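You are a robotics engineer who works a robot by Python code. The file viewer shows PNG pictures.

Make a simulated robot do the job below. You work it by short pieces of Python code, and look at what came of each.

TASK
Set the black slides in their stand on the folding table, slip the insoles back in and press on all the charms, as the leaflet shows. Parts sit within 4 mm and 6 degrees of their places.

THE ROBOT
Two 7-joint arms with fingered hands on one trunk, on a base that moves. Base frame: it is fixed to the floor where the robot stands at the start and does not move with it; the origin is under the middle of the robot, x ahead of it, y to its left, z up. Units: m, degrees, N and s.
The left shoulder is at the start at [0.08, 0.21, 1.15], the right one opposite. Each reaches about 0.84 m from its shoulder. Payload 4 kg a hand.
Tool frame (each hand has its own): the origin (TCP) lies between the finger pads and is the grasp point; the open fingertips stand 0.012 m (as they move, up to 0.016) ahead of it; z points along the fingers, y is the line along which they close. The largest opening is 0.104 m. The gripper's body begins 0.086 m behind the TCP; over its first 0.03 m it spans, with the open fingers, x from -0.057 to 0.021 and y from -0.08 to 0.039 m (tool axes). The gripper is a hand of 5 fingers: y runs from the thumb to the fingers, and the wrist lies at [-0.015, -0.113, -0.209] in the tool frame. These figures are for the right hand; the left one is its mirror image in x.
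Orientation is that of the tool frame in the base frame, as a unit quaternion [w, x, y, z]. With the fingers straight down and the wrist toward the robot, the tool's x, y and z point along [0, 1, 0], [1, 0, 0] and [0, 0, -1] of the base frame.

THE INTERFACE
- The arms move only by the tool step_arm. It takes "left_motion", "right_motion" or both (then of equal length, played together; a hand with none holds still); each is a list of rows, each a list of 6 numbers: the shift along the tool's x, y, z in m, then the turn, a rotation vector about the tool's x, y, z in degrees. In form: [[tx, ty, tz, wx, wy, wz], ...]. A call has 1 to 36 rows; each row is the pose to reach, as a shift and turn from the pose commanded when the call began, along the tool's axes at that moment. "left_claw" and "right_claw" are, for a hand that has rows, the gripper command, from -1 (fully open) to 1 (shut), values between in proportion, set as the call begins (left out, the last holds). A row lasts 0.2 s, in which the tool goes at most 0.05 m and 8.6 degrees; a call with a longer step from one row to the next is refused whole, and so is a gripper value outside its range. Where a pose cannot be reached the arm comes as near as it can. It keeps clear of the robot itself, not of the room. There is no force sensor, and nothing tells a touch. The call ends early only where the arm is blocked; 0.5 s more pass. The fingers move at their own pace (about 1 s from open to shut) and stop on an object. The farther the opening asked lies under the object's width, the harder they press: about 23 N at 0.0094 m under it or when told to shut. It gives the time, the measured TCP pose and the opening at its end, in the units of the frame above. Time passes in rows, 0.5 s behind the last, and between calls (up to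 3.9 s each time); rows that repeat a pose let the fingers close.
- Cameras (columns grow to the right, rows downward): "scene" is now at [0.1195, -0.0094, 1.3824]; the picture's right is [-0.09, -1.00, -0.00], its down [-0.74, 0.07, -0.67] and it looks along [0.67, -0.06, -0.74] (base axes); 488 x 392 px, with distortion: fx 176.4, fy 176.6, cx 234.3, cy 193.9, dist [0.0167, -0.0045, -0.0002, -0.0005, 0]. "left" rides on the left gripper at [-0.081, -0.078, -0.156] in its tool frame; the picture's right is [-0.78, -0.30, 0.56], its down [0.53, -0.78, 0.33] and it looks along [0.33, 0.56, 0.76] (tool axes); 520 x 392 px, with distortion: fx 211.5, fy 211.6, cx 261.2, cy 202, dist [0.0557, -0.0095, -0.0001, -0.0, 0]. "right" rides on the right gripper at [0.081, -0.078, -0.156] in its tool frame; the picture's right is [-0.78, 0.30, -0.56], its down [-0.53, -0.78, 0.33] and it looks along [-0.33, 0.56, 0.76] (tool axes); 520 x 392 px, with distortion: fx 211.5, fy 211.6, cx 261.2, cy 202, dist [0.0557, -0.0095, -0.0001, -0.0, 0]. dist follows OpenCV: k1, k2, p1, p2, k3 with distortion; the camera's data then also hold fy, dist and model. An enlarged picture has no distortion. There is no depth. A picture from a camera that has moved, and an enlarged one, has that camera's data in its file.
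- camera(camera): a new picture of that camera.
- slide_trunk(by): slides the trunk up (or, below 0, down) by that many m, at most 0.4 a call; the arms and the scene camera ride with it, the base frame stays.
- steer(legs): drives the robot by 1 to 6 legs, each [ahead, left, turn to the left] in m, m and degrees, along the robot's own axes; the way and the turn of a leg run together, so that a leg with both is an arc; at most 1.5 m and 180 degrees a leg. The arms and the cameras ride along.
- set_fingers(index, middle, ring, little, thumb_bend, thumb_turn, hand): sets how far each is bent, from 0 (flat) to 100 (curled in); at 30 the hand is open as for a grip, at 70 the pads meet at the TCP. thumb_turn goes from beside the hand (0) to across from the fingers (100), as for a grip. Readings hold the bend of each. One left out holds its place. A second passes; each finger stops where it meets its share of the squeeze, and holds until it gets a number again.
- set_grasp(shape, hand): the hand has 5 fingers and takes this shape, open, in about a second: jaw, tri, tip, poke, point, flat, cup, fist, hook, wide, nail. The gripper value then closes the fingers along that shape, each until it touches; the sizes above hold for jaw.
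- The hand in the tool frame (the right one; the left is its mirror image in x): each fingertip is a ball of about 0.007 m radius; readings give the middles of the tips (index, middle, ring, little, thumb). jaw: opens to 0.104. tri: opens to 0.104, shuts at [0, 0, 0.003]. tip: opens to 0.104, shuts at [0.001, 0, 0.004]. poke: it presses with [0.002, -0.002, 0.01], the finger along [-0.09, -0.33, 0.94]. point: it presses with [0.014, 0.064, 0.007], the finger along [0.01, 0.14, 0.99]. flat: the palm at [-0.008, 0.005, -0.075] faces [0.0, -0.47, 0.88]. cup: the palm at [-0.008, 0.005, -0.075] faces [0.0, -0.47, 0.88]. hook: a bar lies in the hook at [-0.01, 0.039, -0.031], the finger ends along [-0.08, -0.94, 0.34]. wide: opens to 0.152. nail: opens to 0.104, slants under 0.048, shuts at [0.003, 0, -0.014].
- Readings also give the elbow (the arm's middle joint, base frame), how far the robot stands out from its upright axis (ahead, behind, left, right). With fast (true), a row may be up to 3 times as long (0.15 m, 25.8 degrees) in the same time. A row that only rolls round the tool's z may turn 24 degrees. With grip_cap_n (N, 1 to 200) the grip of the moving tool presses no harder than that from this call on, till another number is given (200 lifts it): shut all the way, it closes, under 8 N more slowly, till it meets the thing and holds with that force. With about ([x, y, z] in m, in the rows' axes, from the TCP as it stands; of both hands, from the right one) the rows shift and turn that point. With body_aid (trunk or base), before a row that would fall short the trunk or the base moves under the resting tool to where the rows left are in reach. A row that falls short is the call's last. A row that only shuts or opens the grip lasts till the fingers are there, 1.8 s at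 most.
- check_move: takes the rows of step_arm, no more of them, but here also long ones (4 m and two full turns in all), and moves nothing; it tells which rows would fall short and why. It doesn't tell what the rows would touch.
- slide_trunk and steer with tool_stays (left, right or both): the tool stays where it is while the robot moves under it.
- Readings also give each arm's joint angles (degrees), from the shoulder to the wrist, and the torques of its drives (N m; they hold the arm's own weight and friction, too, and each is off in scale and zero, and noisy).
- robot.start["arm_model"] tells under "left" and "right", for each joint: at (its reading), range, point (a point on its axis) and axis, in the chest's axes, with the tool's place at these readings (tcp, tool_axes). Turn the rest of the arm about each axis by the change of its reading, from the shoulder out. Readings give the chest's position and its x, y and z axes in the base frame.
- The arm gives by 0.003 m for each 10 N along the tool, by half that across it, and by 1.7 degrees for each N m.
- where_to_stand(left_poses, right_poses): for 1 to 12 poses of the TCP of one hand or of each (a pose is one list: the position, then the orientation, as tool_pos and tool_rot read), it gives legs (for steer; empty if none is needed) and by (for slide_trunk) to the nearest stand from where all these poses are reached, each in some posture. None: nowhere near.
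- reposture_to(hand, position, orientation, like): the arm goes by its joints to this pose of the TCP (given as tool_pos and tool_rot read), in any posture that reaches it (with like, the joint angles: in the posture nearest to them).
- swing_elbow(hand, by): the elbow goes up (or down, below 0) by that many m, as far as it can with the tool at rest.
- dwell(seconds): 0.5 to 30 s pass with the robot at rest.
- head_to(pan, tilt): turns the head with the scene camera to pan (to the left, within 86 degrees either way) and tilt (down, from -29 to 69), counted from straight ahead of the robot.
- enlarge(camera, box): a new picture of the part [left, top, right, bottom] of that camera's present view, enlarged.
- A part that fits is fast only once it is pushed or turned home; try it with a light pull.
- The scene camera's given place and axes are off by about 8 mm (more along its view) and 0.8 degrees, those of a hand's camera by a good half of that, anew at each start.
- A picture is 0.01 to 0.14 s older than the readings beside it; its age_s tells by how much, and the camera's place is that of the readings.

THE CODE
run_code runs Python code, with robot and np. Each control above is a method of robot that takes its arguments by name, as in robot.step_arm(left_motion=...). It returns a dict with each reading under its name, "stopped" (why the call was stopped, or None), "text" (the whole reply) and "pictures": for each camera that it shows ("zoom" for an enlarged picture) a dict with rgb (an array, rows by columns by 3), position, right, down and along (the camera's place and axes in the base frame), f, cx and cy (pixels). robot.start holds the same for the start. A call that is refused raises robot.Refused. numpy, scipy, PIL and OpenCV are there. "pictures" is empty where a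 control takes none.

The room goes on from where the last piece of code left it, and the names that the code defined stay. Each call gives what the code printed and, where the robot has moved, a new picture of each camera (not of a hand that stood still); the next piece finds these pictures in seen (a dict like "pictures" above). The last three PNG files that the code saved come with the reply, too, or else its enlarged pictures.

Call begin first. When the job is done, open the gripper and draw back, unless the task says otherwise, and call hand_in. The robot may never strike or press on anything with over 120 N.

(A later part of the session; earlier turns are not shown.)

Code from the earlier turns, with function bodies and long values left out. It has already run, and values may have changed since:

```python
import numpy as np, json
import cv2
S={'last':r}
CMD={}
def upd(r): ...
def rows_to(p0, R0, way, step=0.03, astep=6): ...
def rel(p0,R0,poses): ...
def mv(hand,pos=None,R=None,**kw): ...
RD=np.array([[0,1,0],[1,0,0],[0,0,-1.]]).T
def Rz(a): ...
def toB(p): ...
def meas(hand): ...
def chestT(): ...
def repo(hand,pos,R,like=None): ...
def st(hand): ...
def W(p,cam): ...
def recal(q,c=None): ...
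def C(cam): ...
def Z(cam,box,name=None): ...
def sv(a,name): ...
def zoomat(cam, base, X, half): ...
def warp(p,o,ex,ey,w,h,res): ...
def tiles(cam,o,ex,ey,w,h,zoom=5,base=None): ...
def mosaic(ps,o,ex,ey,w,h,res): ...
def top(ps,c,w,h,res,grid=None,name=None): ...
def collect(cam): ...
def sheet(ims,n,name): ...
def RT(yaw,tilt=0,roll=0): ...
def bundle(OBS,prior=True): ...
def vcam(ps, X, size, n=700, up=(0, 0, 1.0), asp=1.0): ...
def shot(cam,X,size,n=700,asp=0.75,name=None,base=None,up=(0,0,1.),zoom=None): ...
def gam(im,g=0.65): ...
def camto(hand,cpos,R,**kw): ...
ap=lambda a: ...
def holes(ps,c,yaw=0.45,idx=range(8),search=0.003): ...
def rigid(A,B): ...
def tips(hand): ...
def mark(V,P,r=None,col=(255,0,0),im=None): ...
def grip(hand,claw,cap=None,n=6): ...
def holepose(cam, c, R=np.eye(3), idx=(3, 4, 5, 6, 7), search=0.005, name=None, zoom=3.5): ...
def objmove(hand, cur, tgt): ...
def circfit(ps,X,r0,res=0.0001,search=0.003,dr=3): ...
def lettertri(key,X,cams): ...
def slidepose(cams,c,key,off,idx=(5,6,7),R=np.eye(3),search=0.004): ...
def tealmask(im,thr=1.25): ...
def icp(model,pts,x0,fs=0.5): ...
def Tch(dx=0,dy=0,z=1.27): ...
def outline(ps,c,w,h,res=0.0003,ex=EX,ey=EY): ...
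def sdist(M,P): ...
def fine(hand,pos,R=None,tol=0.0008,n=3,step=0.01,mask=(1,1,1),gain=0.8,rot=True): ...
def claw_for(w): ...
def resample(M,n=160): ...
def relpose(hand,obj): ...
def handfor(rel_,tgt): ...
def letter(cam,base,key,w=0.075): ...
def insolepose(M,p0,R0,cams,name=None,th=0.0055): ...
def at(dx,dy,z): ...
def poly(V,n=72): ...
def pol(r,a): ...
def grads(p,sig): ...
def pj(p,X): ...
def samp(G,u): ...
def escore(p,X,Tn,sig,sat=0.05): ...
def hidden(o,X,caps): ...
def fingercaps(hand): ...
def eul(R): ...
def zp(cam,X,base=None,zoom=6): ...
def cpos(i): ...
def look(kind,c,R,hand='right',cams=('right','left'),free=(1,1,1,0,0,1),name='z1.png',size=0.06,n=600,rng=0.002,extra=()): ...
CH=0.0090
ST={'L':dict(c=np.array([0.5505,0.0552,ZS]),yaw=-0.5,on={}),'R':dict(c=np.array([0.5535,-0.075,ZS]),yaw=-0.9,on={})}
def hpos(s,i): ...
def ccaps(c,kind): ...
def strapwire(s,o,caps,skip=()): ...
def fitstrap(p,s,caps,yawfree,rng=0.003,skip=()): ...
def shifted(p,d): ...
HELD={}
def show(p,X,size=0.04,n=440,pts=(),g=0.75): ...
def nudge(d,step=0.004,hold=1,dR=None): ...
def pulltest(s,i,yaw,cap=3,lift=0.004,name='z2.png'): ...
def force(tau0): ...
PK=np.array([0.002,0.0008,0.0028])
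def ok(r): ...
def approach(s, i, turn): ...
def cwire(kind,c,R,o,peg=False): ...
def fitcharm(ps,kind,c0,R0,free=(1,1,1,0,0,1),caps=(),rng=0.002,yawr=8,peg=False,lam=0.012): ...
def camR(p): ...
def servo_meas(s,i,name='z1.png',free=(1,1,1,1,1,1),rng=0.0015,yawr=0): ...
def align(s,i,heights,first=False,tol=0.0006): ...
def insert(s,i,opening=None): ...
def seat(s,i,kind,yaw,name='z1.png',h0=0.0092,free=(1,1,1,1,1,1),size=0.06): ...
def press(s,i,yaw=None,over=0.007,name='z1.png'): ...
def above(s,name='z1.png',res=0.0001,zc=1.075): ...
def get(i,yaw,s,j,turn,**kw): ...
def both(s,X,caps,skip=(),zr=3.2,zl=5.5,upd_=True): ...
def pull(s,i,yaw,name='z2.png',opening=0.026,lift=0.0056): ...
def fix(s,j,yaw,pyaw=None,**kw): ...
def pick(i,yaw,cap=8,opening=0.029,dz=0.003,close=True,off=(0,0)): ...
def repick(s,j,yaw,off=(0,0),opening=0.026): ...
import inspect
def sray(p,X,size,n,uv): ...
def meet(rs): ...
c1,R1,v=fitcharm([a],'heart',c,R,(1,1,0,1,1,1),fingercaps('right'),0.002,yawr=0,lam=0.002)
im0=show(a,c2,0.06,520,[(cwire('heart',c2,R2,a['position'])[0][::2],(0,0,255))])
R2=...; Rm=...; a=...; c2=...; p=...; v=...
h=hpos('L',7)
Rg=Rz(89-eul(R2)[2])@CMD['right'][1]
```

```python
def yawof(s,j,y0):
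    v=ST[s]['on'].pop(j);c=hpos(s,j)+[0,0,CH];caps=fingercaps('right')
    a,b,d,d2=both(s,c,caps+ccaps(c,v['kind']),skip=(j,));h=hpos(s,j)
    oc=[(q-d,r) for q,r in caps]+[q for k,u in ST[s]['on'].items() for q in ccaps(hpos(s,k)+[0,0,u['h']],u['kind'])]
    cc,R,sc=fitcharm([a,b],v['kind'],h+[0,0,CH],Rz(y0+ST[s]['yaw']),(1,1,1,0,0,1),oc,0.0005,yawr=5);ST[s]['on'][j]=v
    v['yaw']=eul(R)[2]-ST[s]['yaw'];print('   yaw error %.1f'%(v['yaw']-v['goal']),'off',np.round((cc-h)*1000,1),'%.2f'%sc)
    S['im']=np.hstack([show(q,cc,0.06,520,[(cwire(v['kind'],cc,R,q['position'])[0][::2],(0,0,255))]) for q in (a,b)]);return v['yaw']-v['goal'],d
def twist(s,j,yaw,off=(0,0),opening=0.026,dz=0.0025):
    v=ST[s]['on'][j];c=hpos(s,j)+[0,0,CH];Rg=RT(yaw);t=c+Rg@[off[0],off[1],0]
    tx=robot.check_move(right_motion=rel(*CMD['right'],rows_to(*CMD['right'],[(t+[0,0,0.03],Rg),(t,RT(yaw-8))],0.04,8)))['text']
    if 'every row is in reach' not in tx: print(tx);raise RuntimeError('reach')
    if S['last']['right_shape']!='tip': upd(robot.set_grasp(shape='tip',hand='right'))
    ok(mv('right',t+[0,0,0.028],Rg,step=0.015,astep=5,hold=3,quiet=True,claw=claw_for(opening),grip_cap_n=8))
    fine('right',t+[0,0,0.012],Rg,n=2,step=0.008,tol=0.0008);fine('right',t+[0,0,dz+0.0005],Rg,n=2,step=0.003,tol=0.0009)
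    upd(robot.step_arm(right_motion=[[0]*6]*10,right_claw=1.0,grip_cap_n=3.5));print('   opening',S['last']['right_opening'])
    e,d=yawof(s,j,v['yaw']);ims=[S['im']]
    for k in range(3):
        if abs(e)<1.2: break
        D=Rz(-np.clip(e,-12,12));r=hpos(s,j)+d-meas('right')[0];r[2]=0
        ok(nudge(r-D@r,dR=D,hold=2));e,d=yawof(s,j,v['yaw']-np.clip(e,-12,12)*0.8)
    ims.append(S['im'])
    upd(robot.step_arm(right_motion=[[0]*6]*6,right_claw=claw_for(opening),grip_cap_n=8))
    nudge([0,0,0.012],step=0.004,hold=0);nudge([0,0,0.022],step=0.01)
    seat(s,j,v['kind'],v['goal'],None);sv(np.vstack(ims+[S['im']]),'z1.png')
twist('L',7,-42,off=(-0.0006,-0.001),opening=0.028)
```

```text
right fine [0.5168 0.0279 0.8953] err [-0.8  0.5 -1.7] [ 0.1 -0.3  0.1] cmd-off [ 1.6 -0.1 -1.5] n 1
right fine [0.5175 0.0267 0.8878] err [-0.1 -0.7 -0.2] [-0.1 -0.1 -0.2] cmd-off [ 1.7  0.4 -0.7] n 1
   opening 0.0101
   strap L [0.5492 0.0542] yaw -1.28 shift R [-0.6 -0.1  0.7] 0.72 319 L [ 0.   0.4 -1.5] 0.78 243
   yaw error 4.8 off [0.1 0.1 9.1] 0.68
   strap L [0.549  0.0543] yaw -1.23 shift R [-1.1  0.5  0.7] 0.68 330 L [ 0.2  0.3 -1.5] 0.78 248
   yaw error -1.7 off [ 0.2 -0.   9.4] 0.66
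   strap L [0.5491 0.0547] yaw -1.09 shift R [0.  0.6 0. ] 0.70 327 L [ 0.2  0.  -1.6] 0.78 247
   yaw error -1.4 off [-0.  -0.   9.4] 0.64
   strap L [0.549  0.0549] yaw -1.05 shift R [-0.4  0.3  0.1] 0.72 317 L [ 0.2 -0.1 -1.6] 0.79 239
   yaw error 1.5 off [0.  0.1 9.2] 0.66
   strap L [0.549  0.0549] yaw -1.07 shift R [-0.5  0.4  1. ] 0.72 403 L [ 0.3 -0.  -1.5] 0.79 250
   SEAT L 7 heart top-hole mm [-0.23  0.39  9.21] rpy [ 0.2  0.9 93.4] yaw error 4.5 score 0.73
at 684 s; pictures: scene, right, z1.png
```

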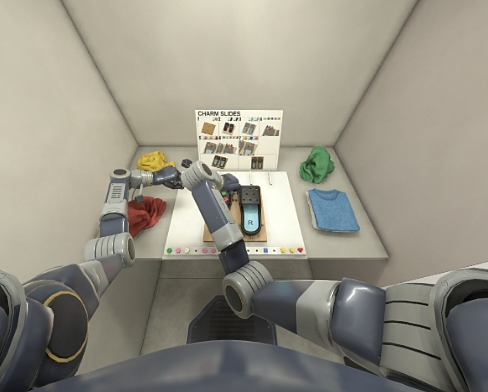

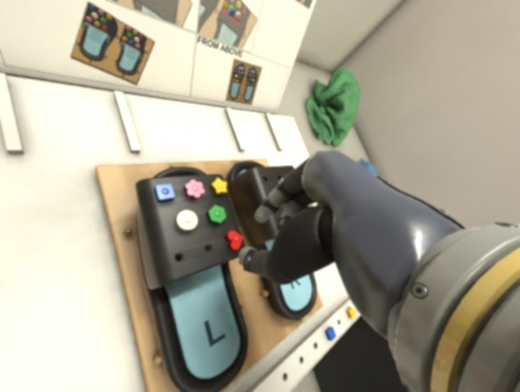

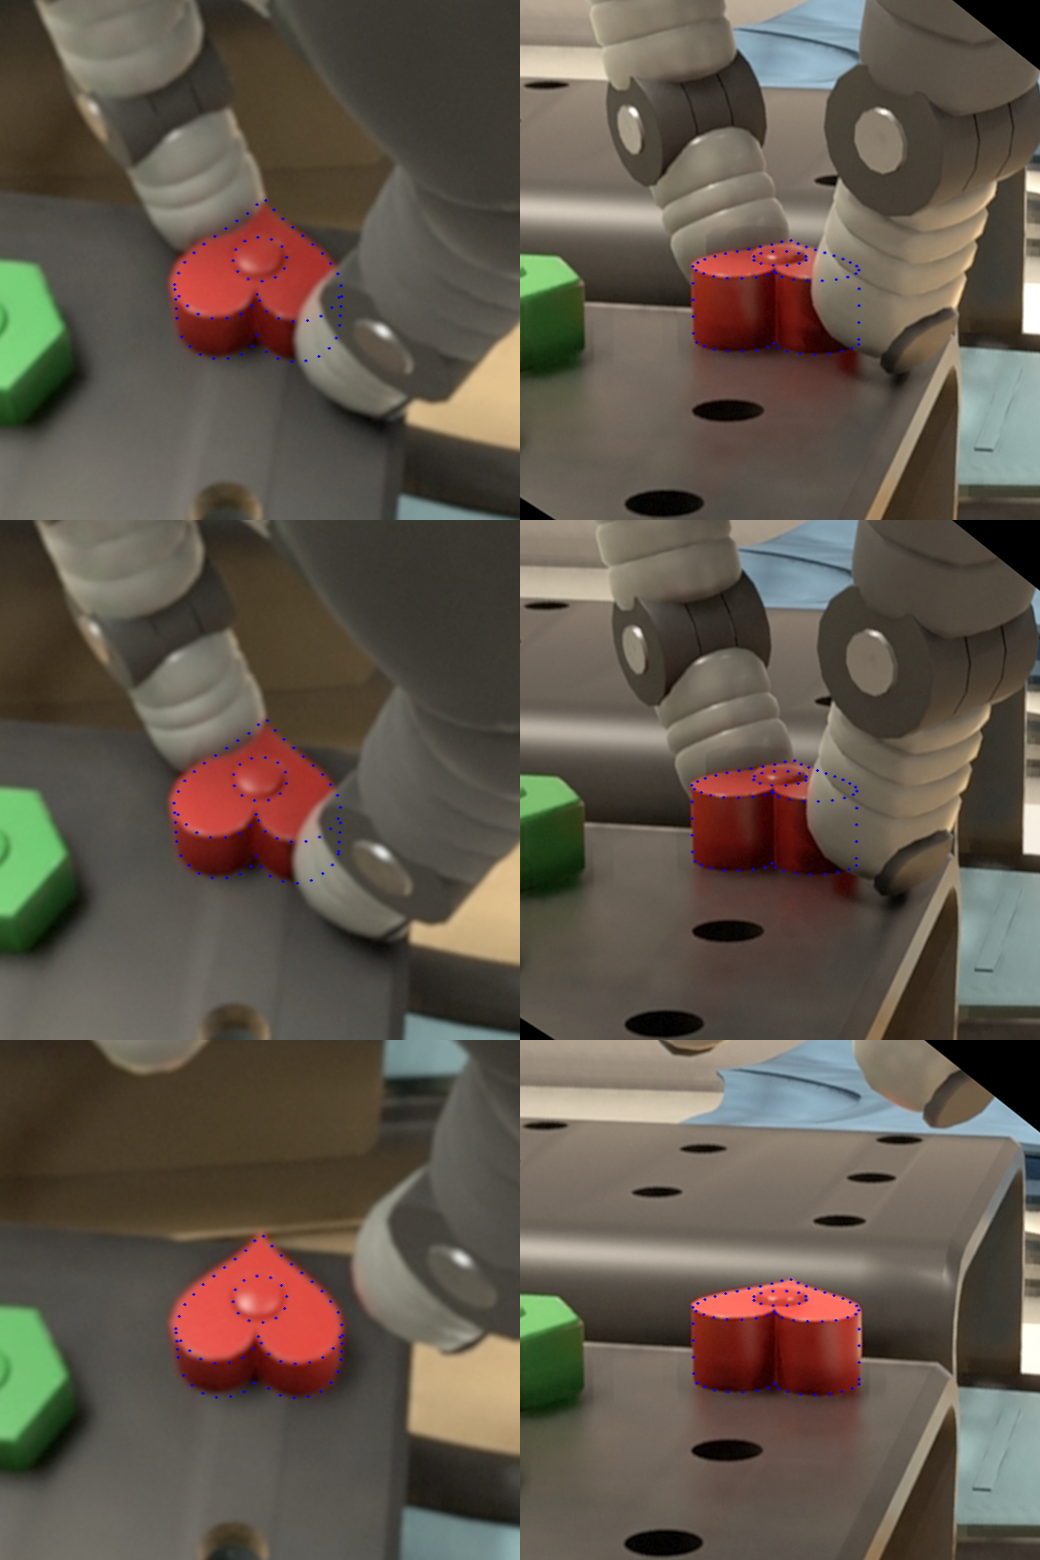

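```python
src=inspect.getsource(twist).replace("dz=0.0025):","dz=0.0025,bias=0):").replace("if abs(e)<1.2: break","e=e-bias\n        if abs(e)<1.3: break").replace("D=Rz(-np.clip(e,-12,12))","D=Rz(-0.8*np.clip(e,-12,12))")
exec(src)
twist('L',7,-42,off=(-0.0006,-0.001),opening=0.028,bias=-3)
```

```text
right fine [0.5172 0.0274 0.8976] err [-0.2 -0.3  0.6] [ 0.3 -0.4  0.1] cmd-off [ 3.1  0.4 -0.8] n 1
right fine [0.5177 0.0279 0.888 ] err [0.4 0.2 0. ] [-0.3 -0.2  0.2] cmd-off [ 3.3  0.7 -1.4] n 1
   opening 0.0141
   strap L [0.5488 0.0551] yaw -1.10 shift R [-0.7  0.1 -0.5] 0.72 322 L [ 0.4 -0.  -1.5] 0.78 244
   yaw error 0.4 off [ 0.5 -0.   9.6] 0.59
   strap L [0.5491 0.0548] yaw -1.11 shift R [0.3 0.  1. ] 0.70 328 L [ 0.2  0.1 -1.5] 0.78 237
   yaw error 2.8 off [ 0.7 -0.1  9.5] 0.58
   strap L [0.5491 0.0548] yaw -1.06 shift R [-0.3  0.3  0.6] 0.68 333 L [ 0.3  0.2 -1.5] 0.79 245
   yaw error -3.4 off [ 0.6 -0.   9.6] 0.58
   strap L [0.549  0.0545] yaw -1.08 shift R [-0.6 -0.   0.8] 0.71 388 L [ 0.3  0.2 -1.6] 0.79 249
   SEAT L 7 heart top-hole mm [0.27 0.29 9.19] rpy [-0.   1.  88.1] yaw error -0.8 score 0.73
at 696 s; pictures: scene, right, z1.png
```

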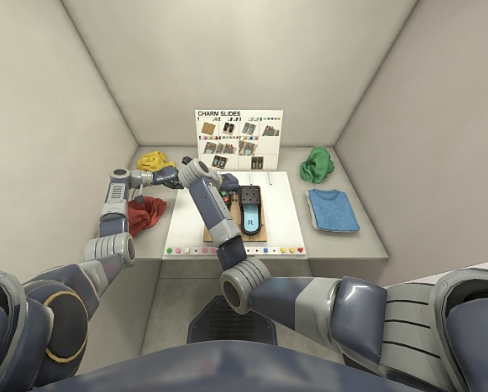

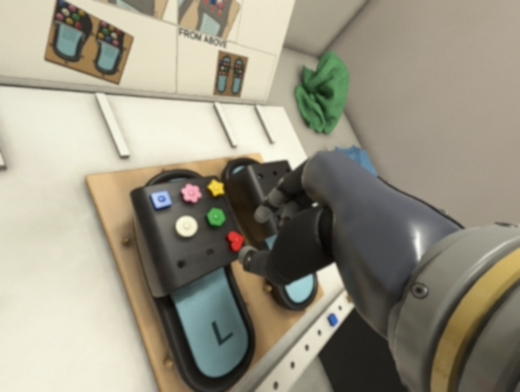

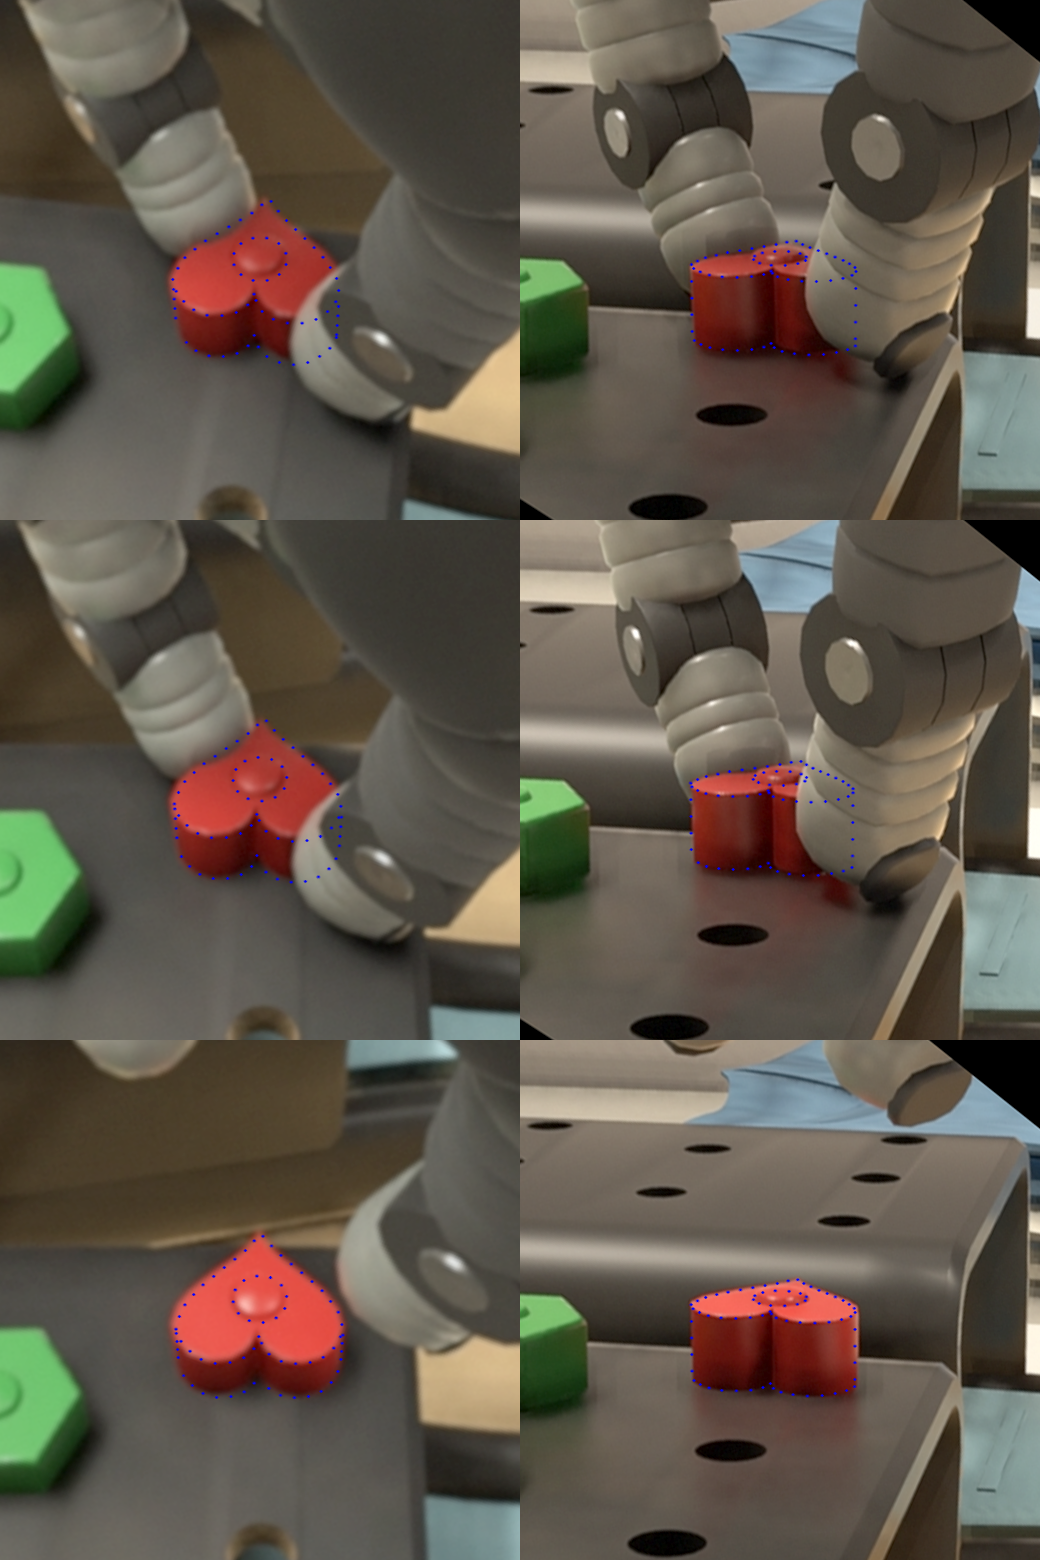

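```python
import os
print(os.listdir('.'))
base=C('right')
z1=Z('right',[190,38,277,103]);z2=Z('right',[40,5,147,86])
sv(np.hstack([cv2.resize(gam(z['rgb']),(780,588),interpolation=cv2.INTER_CUBIC) for z in (z2,z1)]),'z0.png')
```

```text
['now.json', '.link', '.new', '.mark', 'z0.png', '.shown', 'z3.png', 'z1.png', 'printed.txt', 'pics', 'z2.png']
at 696 s; pictures: z0.png
```

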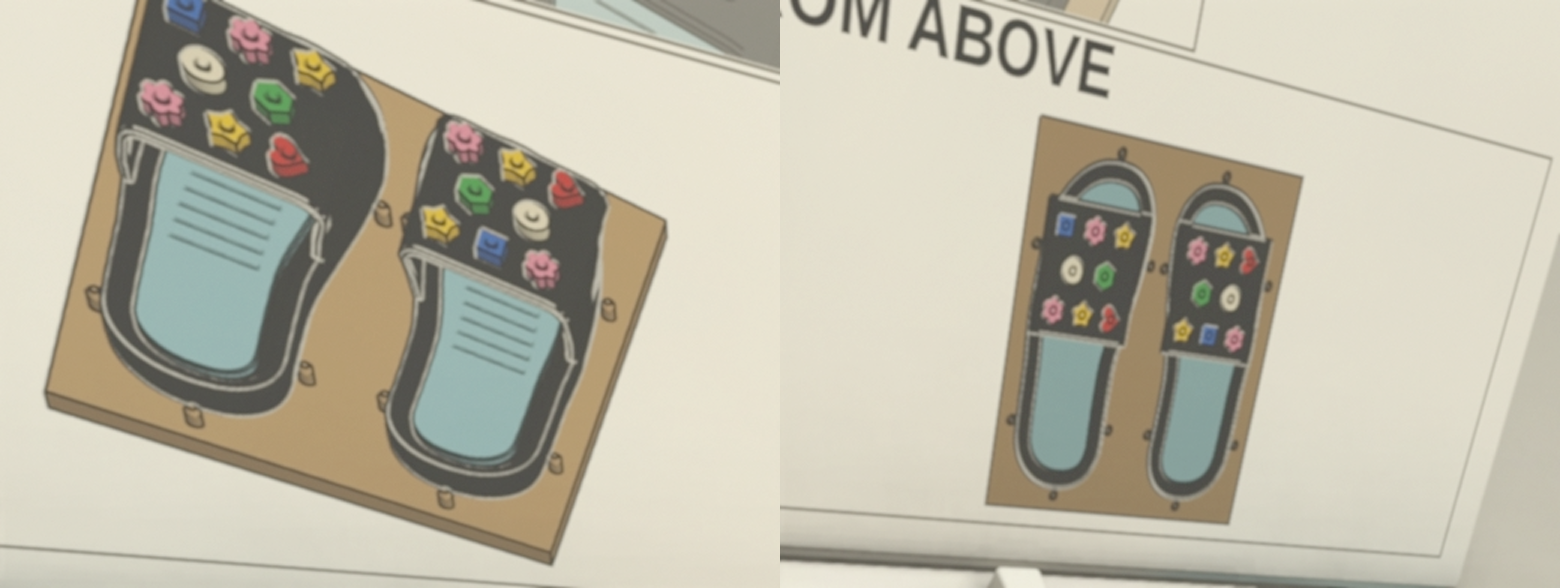

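```python
print(fix('L',7,-42,10,opening=0.028))
```

```text
right fine [0.5164 0.0257 0.899 ] err [-0.9  0.9  0.3] [-0.2 -0.2  0.1] cmd-off [ 1.8  1.1 -1.2] n 1
   PRESS force [  7.1   5.  -15.1] give mm [-0.8 -0.2 10.2] tip [0.0022, -0.0022, 0.0016]
right fine [0.5182 0.0264 0.8981] err [-0.3 -0.7  0.9] [ 0.1 -0.1  0.1] cmd-off [ 3.   0.5 -0.3] n 1
   strap L [0.5494 0.0542] yaw -0.58 shift R [1.  0.9 2.8] 0.64 331 L [-0.5  2.9  2. ] 0.62 248
   PULL opening 0.0108 0.0107 hand up 4.0 gap mm 0.7 slide lifted 2.0 score 0.65 FAST
   strap L [0.5491 0.0547] yaw -0.58 shift R [ 0.9  0.1 -0.3] 0.69 413 L [-0.5  0.3 -1.8] 0.74 248
   SEAT L 7 heart top-hole mm [ 0.36 -0.13  9.06] rpy [ 0.1  0.8 88.1] yaw error -1.3 score 0.71
True
at 722 s; pictures: scene, right, z3.png
```

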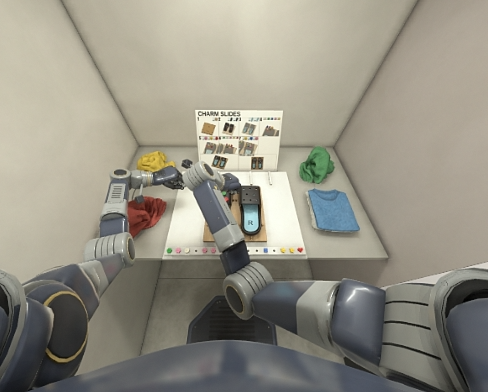

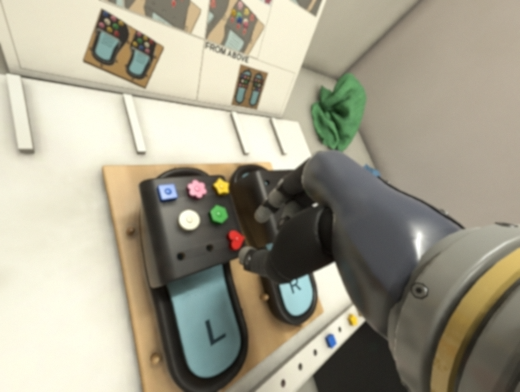

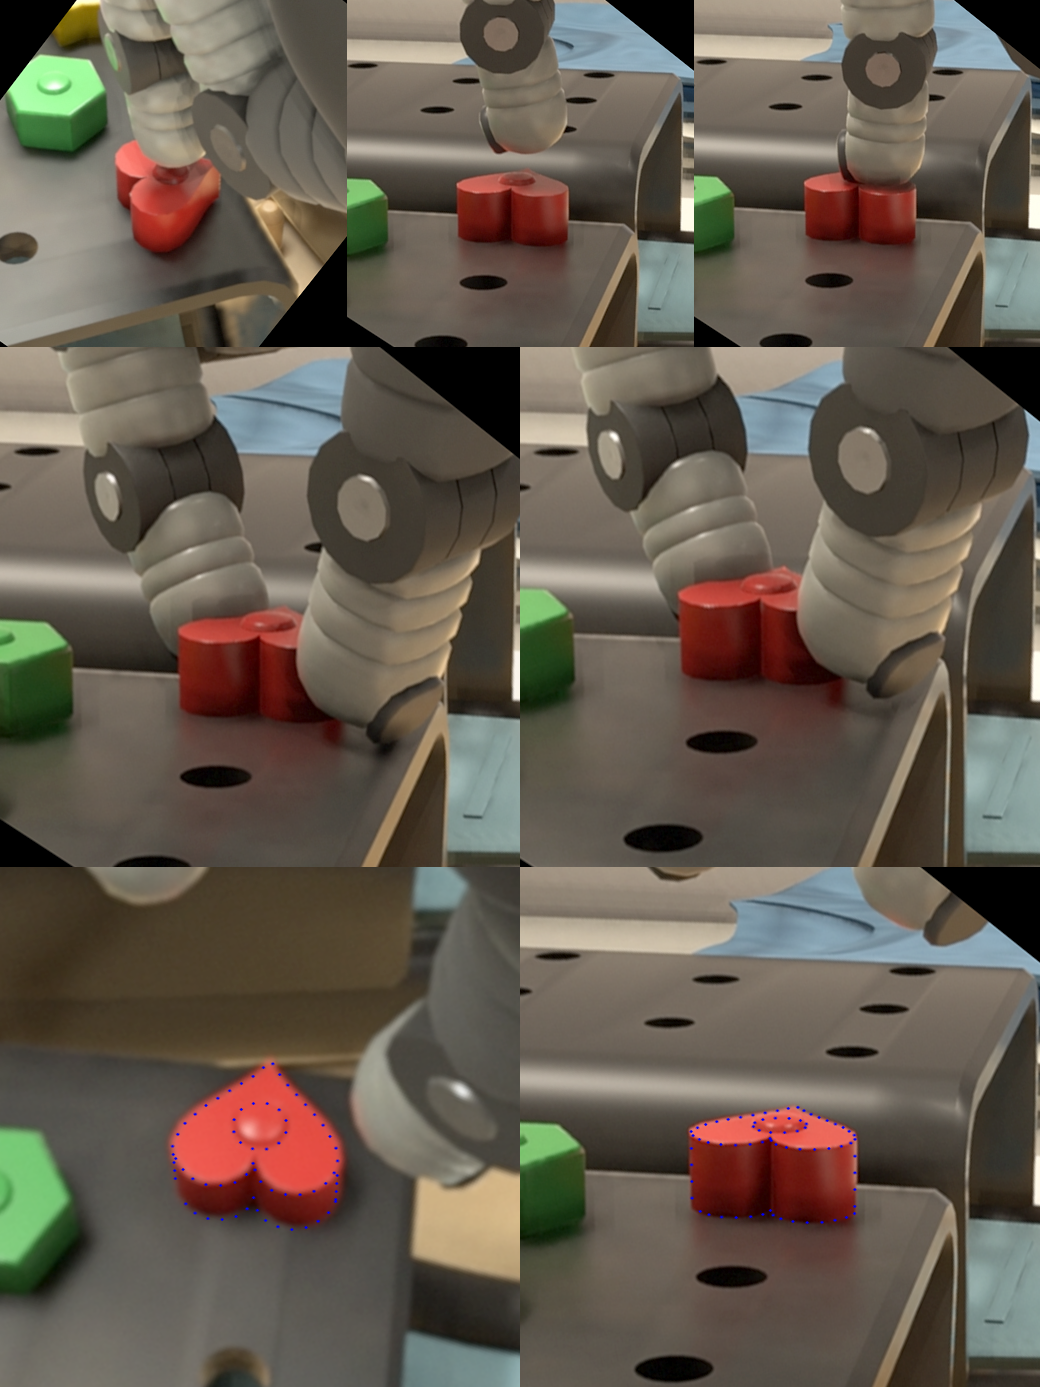

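```python
print(get(6,-18,'L',6,18,off=(0,0.001)))
```

```text
right fine [0.3318 0.0389 0.8286] err [ 0.1 -0.5 -1.2] [-0.  -0.2  0.2] cmd-off [ 2.4 -0.4 -2.5] n 0
   seen [0.3311 0.0402 0.8098] [0.  0.  0.6] 0.65
right fine [0.3314 0.0396 0.816 ] err [-1.   0.1  0.2] [ 0.1 -0.1  0.2] cmd-off [ 2.4  0.1 -1.3] n 0
right fine [0.3329 0.039  0.8123] err [ 0.6 -0.4 -0.5] [-0.2  0.4 -0.2] cmd-off [ 3.2  0.  -0.9] n 1
   at grip: in tool mm [0.5 1.1 2.5] [0.  0.  0.9] 0.62
   picked star opening 0.0108 in tool [ 2.9 -3.6  2.5] [ 0.   0.  19.5] 0.61
   strap L [0.5491 0.0545] yaw -0.08 shift R [-0.1  0.1  0.6] 0.66 370 L [-0.3 -0.2 -1.9] 0.73 368
   held star tip-hole mm [-0.4  0.6 17. ] rpy [-2.9  3.8 11.1] score 0.64 in cam [ -8.9  26.7 190.8]
   strap L [0.5493 0.0545] yaw 0.09 shift R [ 1.3 -0.3 -0.8] 0.66 326 L [-0.3 -0.5 -2.1] 0.72 311
   held star tip-hole mm [-1.5 -0.9  5. ] rpy [-2.2  6.  17.4] score 0.64 in cam [ -8.7  26.8 193.7]
   strap L [0.5497 0.0546] yaw 0.17 shift R [ 2.  -0.1 -0.2] 0.65 331 L [-0.6 -0.9 -2.2] 0.73 303
   held star tip-hole mm [ 0.5 -1.4  1.9] rpy [-3.1  3.4 16.7] score 0.65 in cam [ -8.4  27.  193.1]
   strap L [0.5495 0.0544] yaw 0.27 shift R [ 0.7 -0.7 -1.2] 0.64 318 L [-0.8  0.3 -1.9] 0.73 299
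   held star tip-hole mm [-0.4 -0.1  2.1] rpy [-0.9  3.2 17.8] score 0.68 in cam [ -8.3  26.8 193.7]
True
at 738 s; pictures: scene, right, z1.png, z0.png
```

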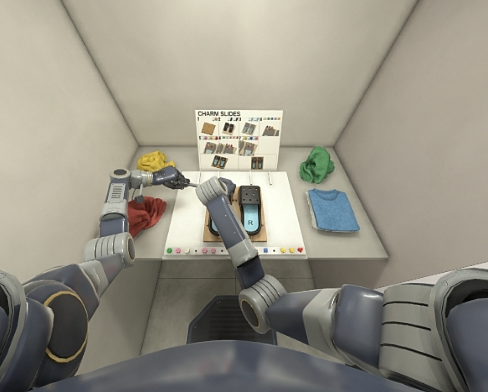

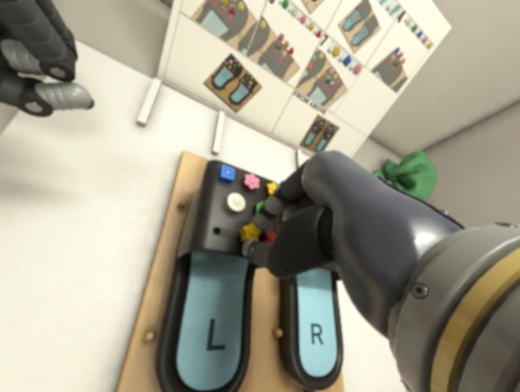

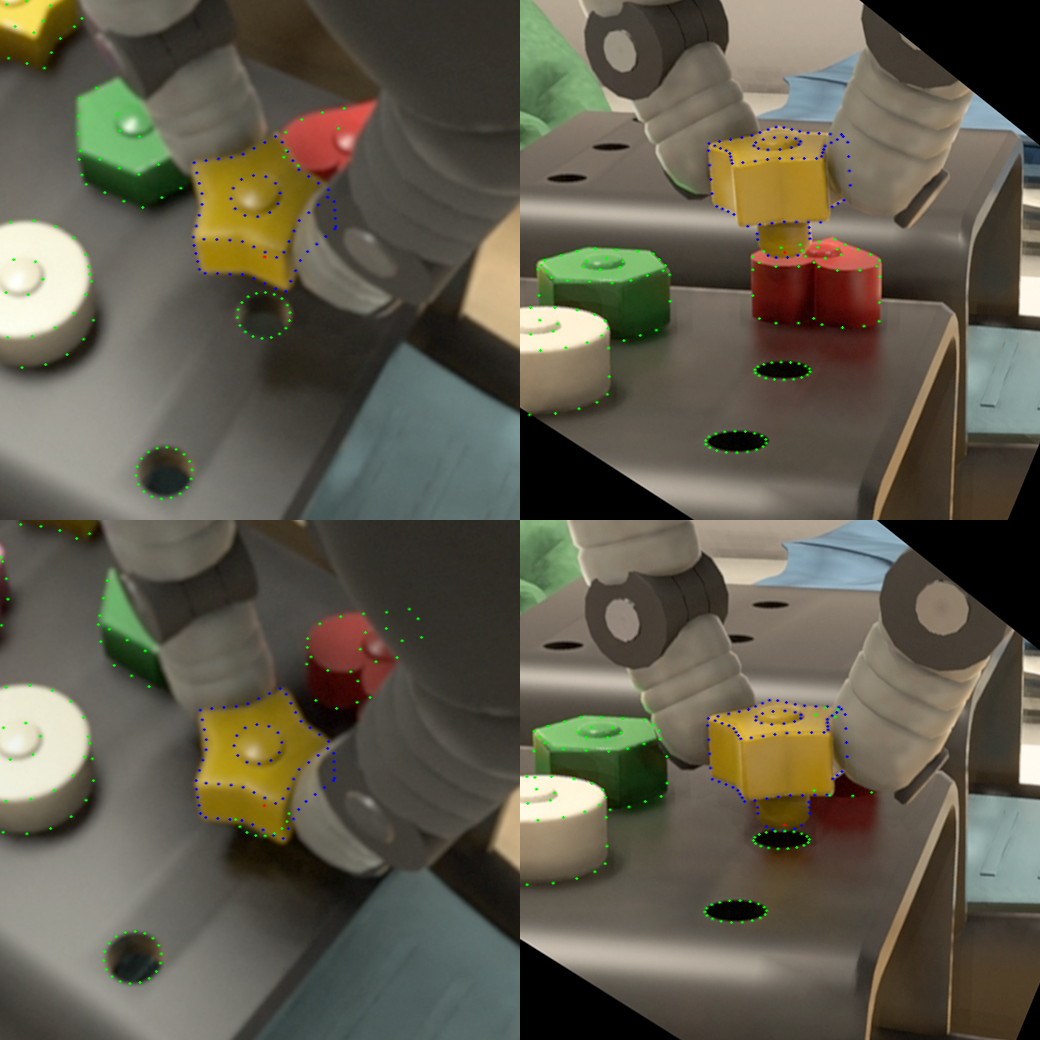

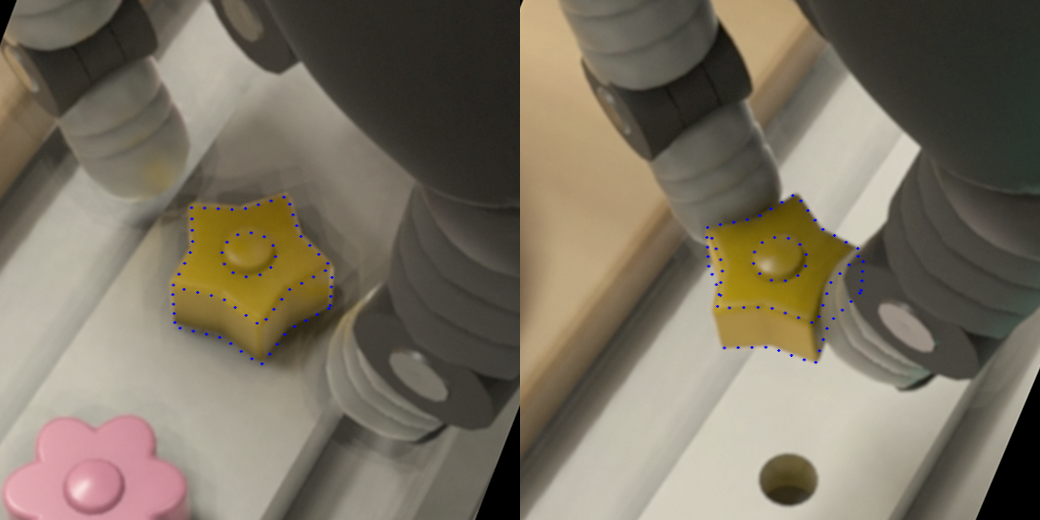

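```python
g=align('L',6,(0.002,));print(g,eul(CMD['right'][1]@RD.T))
if g: print(insert('L',6))
```

```text
strap L [0.5494 0.0544] yaw 0.30 shift R [ 0.7 -0.6 -1. ] 0.64 309 L [-0.4 -0.7 -2.2] 0.73 299
   held star tip-hole mm [-0.5 -0.   2.1] rpy [-0.8  3.1 17.5] score 0.68 in cam [ -8.3  26.9 193.6]
   strap L [0.5497 0.0539] yaw 0.29 shift R [ 1.5 -0.6  0.3] 0.65 307 L [-0.8  0.  -2.1] 0.74 297
   held star tip-hole mm [0.6 0.2 1.8] rpy [-0.7  3.1 17.7] score 0.69 in cam [ -8.3  26.8 193.4]
   strap L [0.5496 0.0544] yaw 0.31 shift R [ 0.7  0.2 -1.1] 0.66 300 L [-0.4 -1.3 -2.4] 0.74 292
   held star tip-hole mm [ 0.5 -0.9  1.9] rpy [-1.1  3.  17.2] score 0.70 in cam [ -8.3  27.  194. ]
   strap L [0.5492 0.0547] yaw 0.49 shift R [-0.9 -0.  -1.1] 0.62 321 L [ 0.1 -1.6 -2.4] 0.75 292
   held star tip-hole mm [-0.6  0.1  2.3] rpy [-0.9  3.3 15.6] score 0.69 in cam [ -8.5  27.5 192.9]
   strap L [0.5494 0.0545] yaw 0.40 shift R [ 1.2 -0.7 -0.8] 0.66 299 L [-0.2 -1.2 -2.4] 0.74 292
   held star tip-hole mm [ 0.1 -0.3  2. ] rpy [-1.1  3.4 19.3] score 0.70 in cam [ -8.4  27.  193.7]
True [  3.2  -1.6 -14.4]
   strap L [0.5493 0.0545] yaw 0.41 shift R [ 0.4 -0.5 -1.1] 0.63 278 L [-0.  -1.3 -2.3] 0.71 290
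   held star tip-hole mm [-0.1 -0.3 -4.5] rpy [-1.9  4.  19.6] score 0.67 in cam [ -8.3  27.1 194. ]
   strap L [0.5494 0.0546] yaw 0.34 shift R [ 1.4 -0.2 -1. ] 0.71 338 L [-0.6  0.1 -2. ] 0.72 310
   SEAT L 6 star top-hole mm [0.45 0.11 8.72] rpy [-2.   1.8 19.3] yaw error 1.0 score 0.71
True
at 746 s; pictures: scene, right, z2.png, z1.png
```

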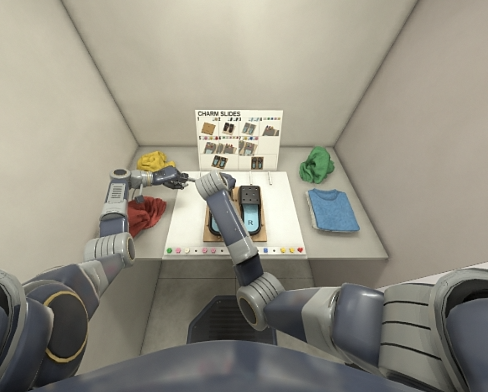

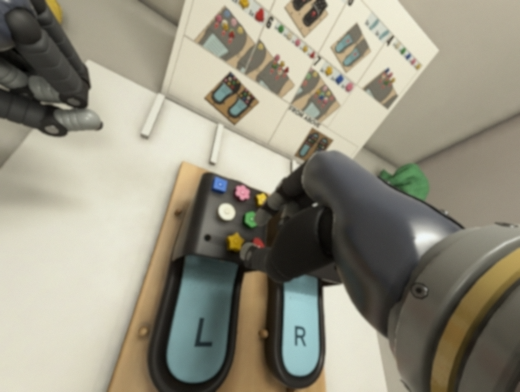

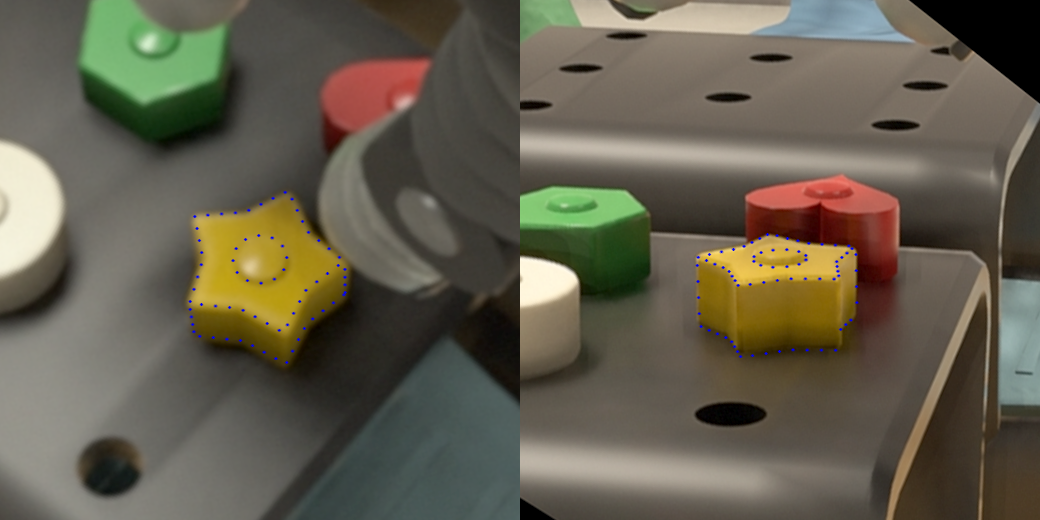

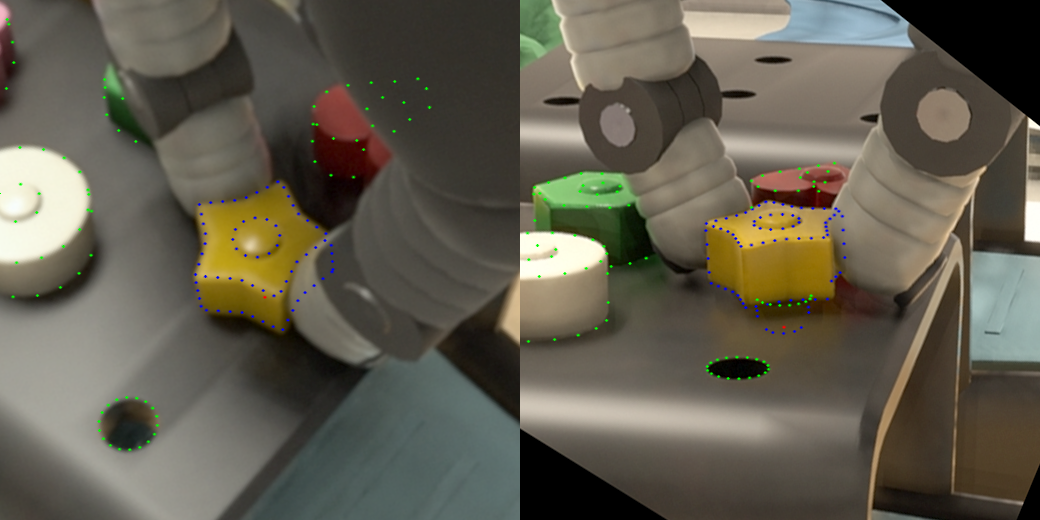

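```python
print(fix('L',6,0,5,opening=0.0245))
```

```text
right fine [0.5171 0.0519 0.8985] err [-0.9 -0.4 -0.2] [-0.3 -0.  -0.1] cmd-off [ 2.6  0.7 -1.4] n 1
   PRESS force [ 1.7 -0.7 -1.4] give mm [-2.3  0.4  1.7] tip [0.0048, -0.0093, -0.0007]
right fine [0.5208 0.0557 0.8969] err [1.4 1.2 0.2] [ 0.1 -0.1  0.1] cmd-off [ 2.7  1.  -0.6] n 1
   strap L [0.5521 0.0546] yaw -0.02 shift R [3.8 0.7 1.9] 0.56 253 L [ 3.  -0.4 -0.7] 0.56 238
   PULL opening 0.012 0.0111 hand up 2.0 gap mm 0.7 slide lifted -0.7 score 0.59 FAST
   strap L [0.5513 0.0554] yaw -0.16 shift R [3.5 1.1 0. ] 0.63 297 L [ 2.1 -0.4 -2.2] 0.67 319
   SEAT L 6 star top-hole mm [0.07 0.31 8.95] rpy [-0.6  0.7 15.7] yaw error -2.1 score 0.68
True
at 771 s; pictures: scene, right, z3.png
```

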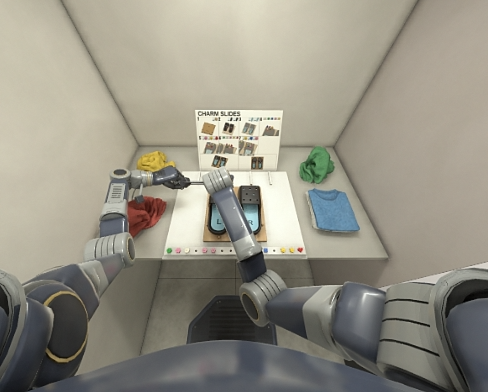

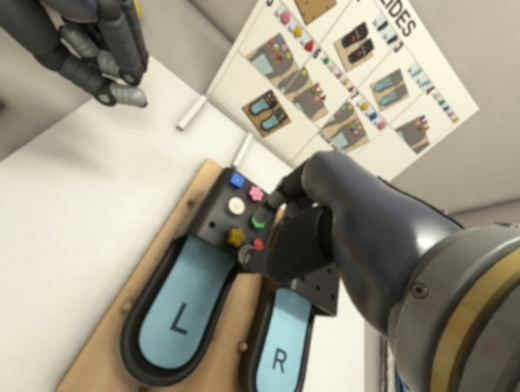

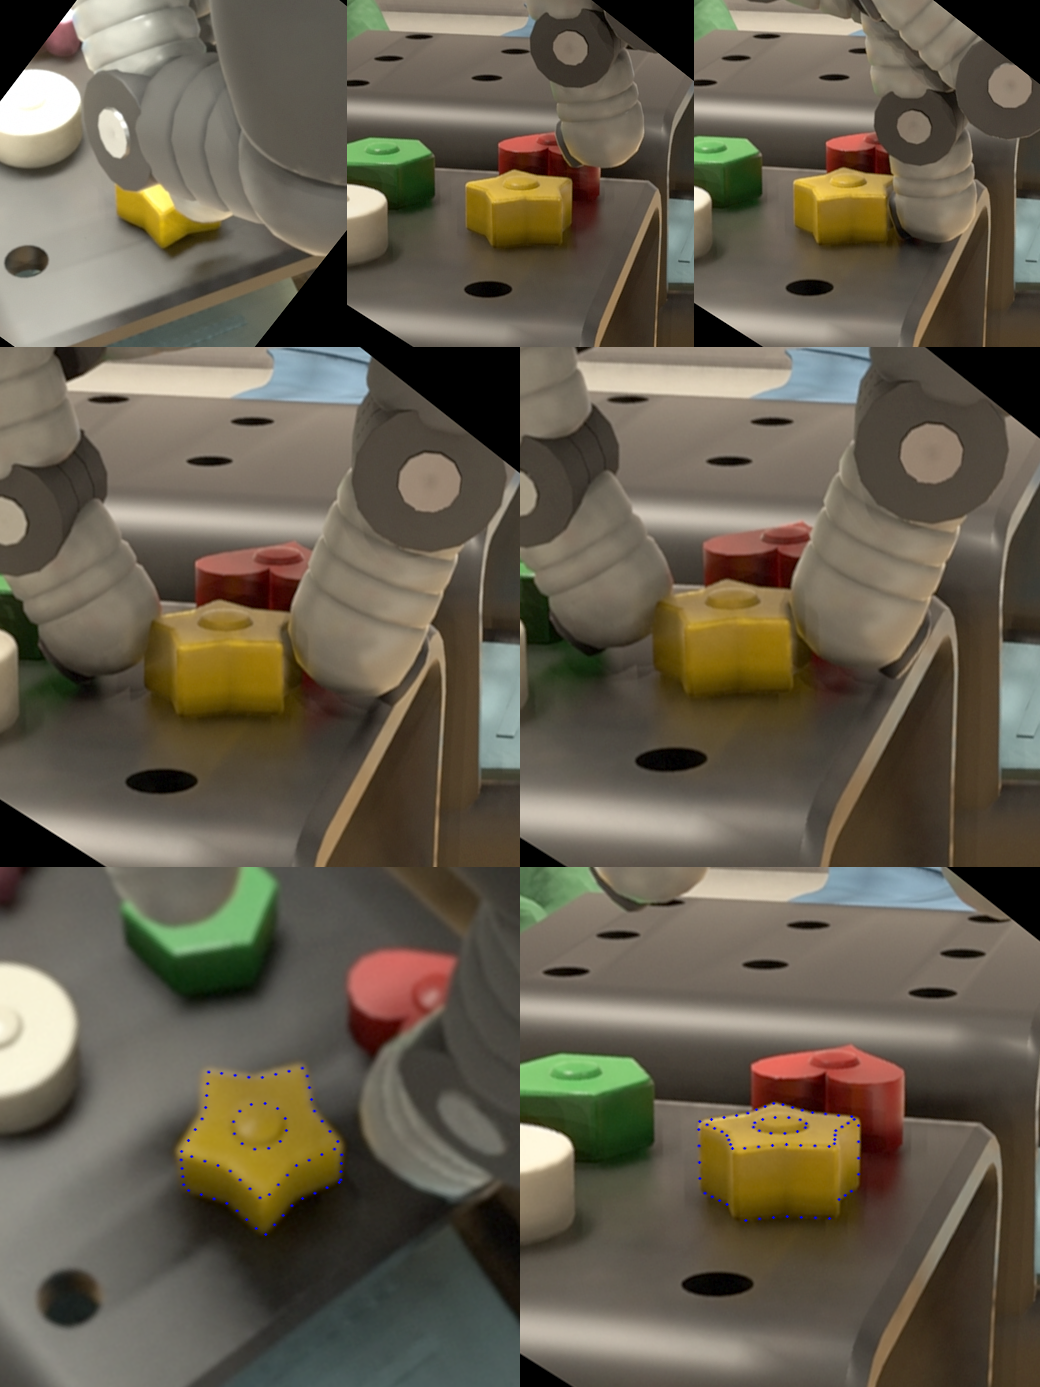

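```python
print(PK,CMD['right'][0])
nudge([0,0,0.015],step=0.008)
r=upd(robot.set_grasp(shape='poke',hand='right'));print(r['right_bend'],r['right_fingertips'])
grip('right',1.0,cap=200,n=5)
p,Rm=meas('right');sv(np.hstack([show(zp(k,p,zoom=3),p,0.1,520) for k in ('right','left')]),'z0.png')
```

```text
[0.002  0.0008 0.0028] [0.5221 0.0554 0.9208]
[66.0, 91.0, 93.0, 93.0, 100.0, 95.0] [[0.0012, 0.0076, 0.0049], [-0.0089, -0.004, -0.0444], [-0.0253, -0.0062, -0.0536], [-0.0383, -0.0077, -0.0576], [0.0098, -0.0002, -0.0378]]
right t 774.9 pos [0.5213 0.0551 0.9377] err mm [-0.8 -0.3  1.9] rot err [0.  0.1 0.2] open 0.0001 q [-57.3, 35.8, 30.3, 81.4, -33.4, -78.3, 23.2] elbow [ 0.16 -0.07  1.01] stopped None
  bend [71.0, 93.0, 95.0, 96.0, 100.0, 100.0] tips [[0.0028, -0.0005, 0.0029], [-0.0096, -0.0038, -0.0475], [-0.0245, -0.0073, -0.055], [-0.0365, -0.0093, -0.0618], [0.006, -0.0029, -0.0401]]
at 775 s; pictures: scene, right, z0.png
```

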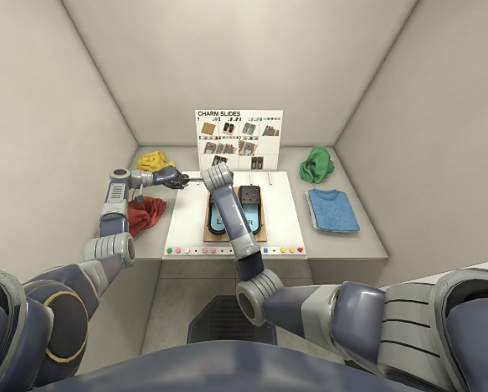

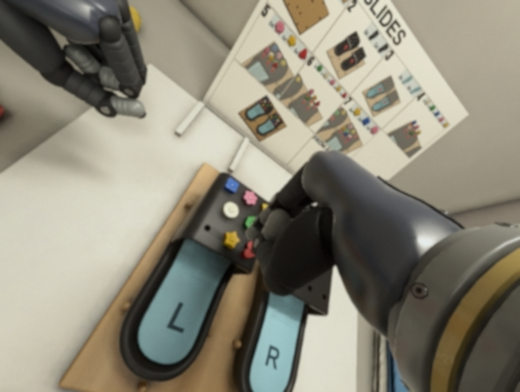

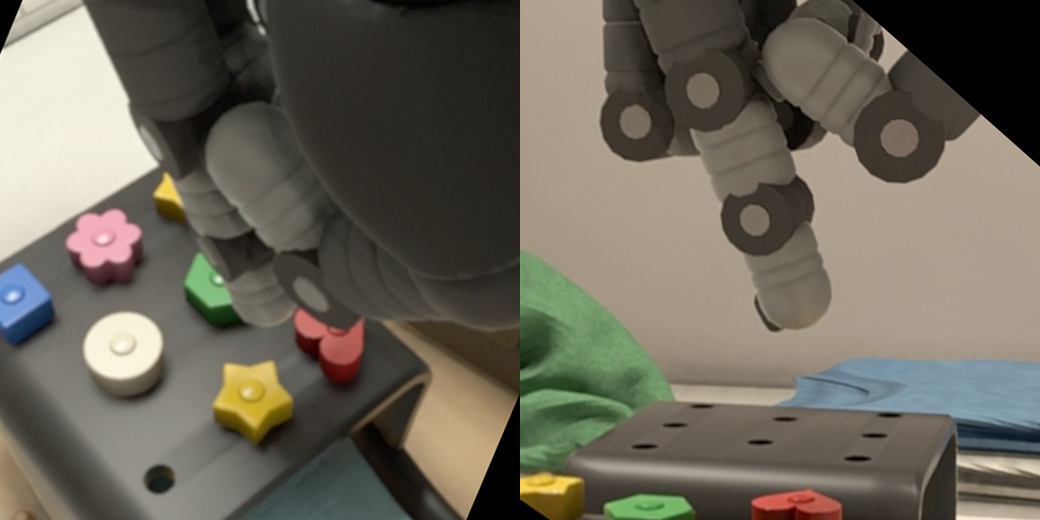

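```python
def press(s,i,yaw=None,over=0.007,name='z1.png'):
    v=ST[s]['on'][i];c=hpos(s,i)+[0,0,CH]
    if yaw is None: yaw=float(np.clip(eul(CMD['right'][1]@RD.T)[2],0,35))
    Rg=RT(yaw,17);tcp=c+[0,0,0.0013+0.007]-Rg@PK
    if CMD['right'][0][2]<0.918: nudge([0,0,0.919-CMD['right'][0][2]],step=0.01)
    if S['last']['right_shape']!='poke':
        upd(robot.step_arm(right_motion=[[0]*6]*2,right_claw=claw_for(0.036),grip_cap_n=8));upd(robot.set_grasp(shape='poke',hand='right'))
    ok(mv('right',tcp+[0,0,0.018],Rg,step=0.015,astep=5,hold=1,quiet=True,claw=1.0,grip_cap_n=200))
    t=np.array(S['last']['right_fingertips'])
    if np.linalg.norm(t[0]-PK)>0.0035 or t[4][2]>-0.03: print(t);raise RuntimeError('poke finger off')
    ok(mv('right',tcp+[0,0,0.006],Rg,step=0.008,hold=1,quiet=True));fine('right',tcp+[0,0,0.003],Rg,n=2,tol=0.001)
    tau0=np.array(S['last']['right_joint torques']);a=zp('left',c);a2=zp('right',c)
    ok(nudge([0,0,-0.003-over],step=0.002,hold=2));p,_=meas('right');b=zp('left',c);give=(p-CMD['right'][0])*1000
    print('   PRESS force',np.round(force(tau0),1),'give mm',np.round(give,1),'tip',S['last']['right_fingertips'][0])
    nudge([0,0,over+0.003],step=0.003,hold=0);nudge([0,0,0.025],step=0.01)
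    S['imp']=np.hstack([show(q,c,0.06,347) for q in (a2,a,b)])[:,:1040]
    if name or give[2]<6: sv(S['imp'],name or 'z3.png')
    if give[2]<6: raise RuntimeError('press missed')
for k in range(2): both('L',hpos('L',6),fingercaps('right'))
print(fix('L',6,0,5,opening=0.0245))
```

```text
strap L [0.5518 0.0557] yaw -0.49 shift R [ 1.1  0.  -1.1] 0.66 420 L [ 1.1  0.7 -1.9] 0.71 376
   strap L [0.5521 0.0558] yaw -0.76 shift R [ 0.6 -0.1 -0.9] 0.67 420 L [ 0.8  0.3 -1.9] 0.72 373
right fine [0.5202 0.054  0.8977] err [-0.5 -0.1 -1. ] [-0.5 -0.  -0.2] cmd-off [ 1.2  0.9 -1.4] n 1
   PRESS force [  6.2   1.9 -17.8] give mm [-2.2  1.1 11.5] tip [0.0024, -0.0011, 0.0034]
right fine [0.5211 0.0556 0.8973] err [-1.1 -0.6  0.4] [ 0.1 -0.2 -0. ] cmd-off [ 1.7 -0.2  0.4] n 1
   strap L [0.5547 0.0556] yaw -0.26 shift R [3.  0.4 1.7] 0.54 250 L [ 3.7 -1.1  0.9] 0.46 250
   PULL opening 0.0147 0.0155 hand up 4.2 gap mm 1.7 slide lifted 0.9 score 0.61 LOOSE
   strap L [0.5533 0.0556] yaw -0.38 shift R [ 1.4 -0.2  0.5] 0.67 296 L [ 1.9  0.4 -1. ] 0.71 322
   SEAT L 6 star top-hole mm [ 0.02 -0.17  9.1 ] rpy [-1.   0.8 16.3] yaw error -1.3 score 0.66
False
at 797 s; pictures: scene, right, z3.png
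```

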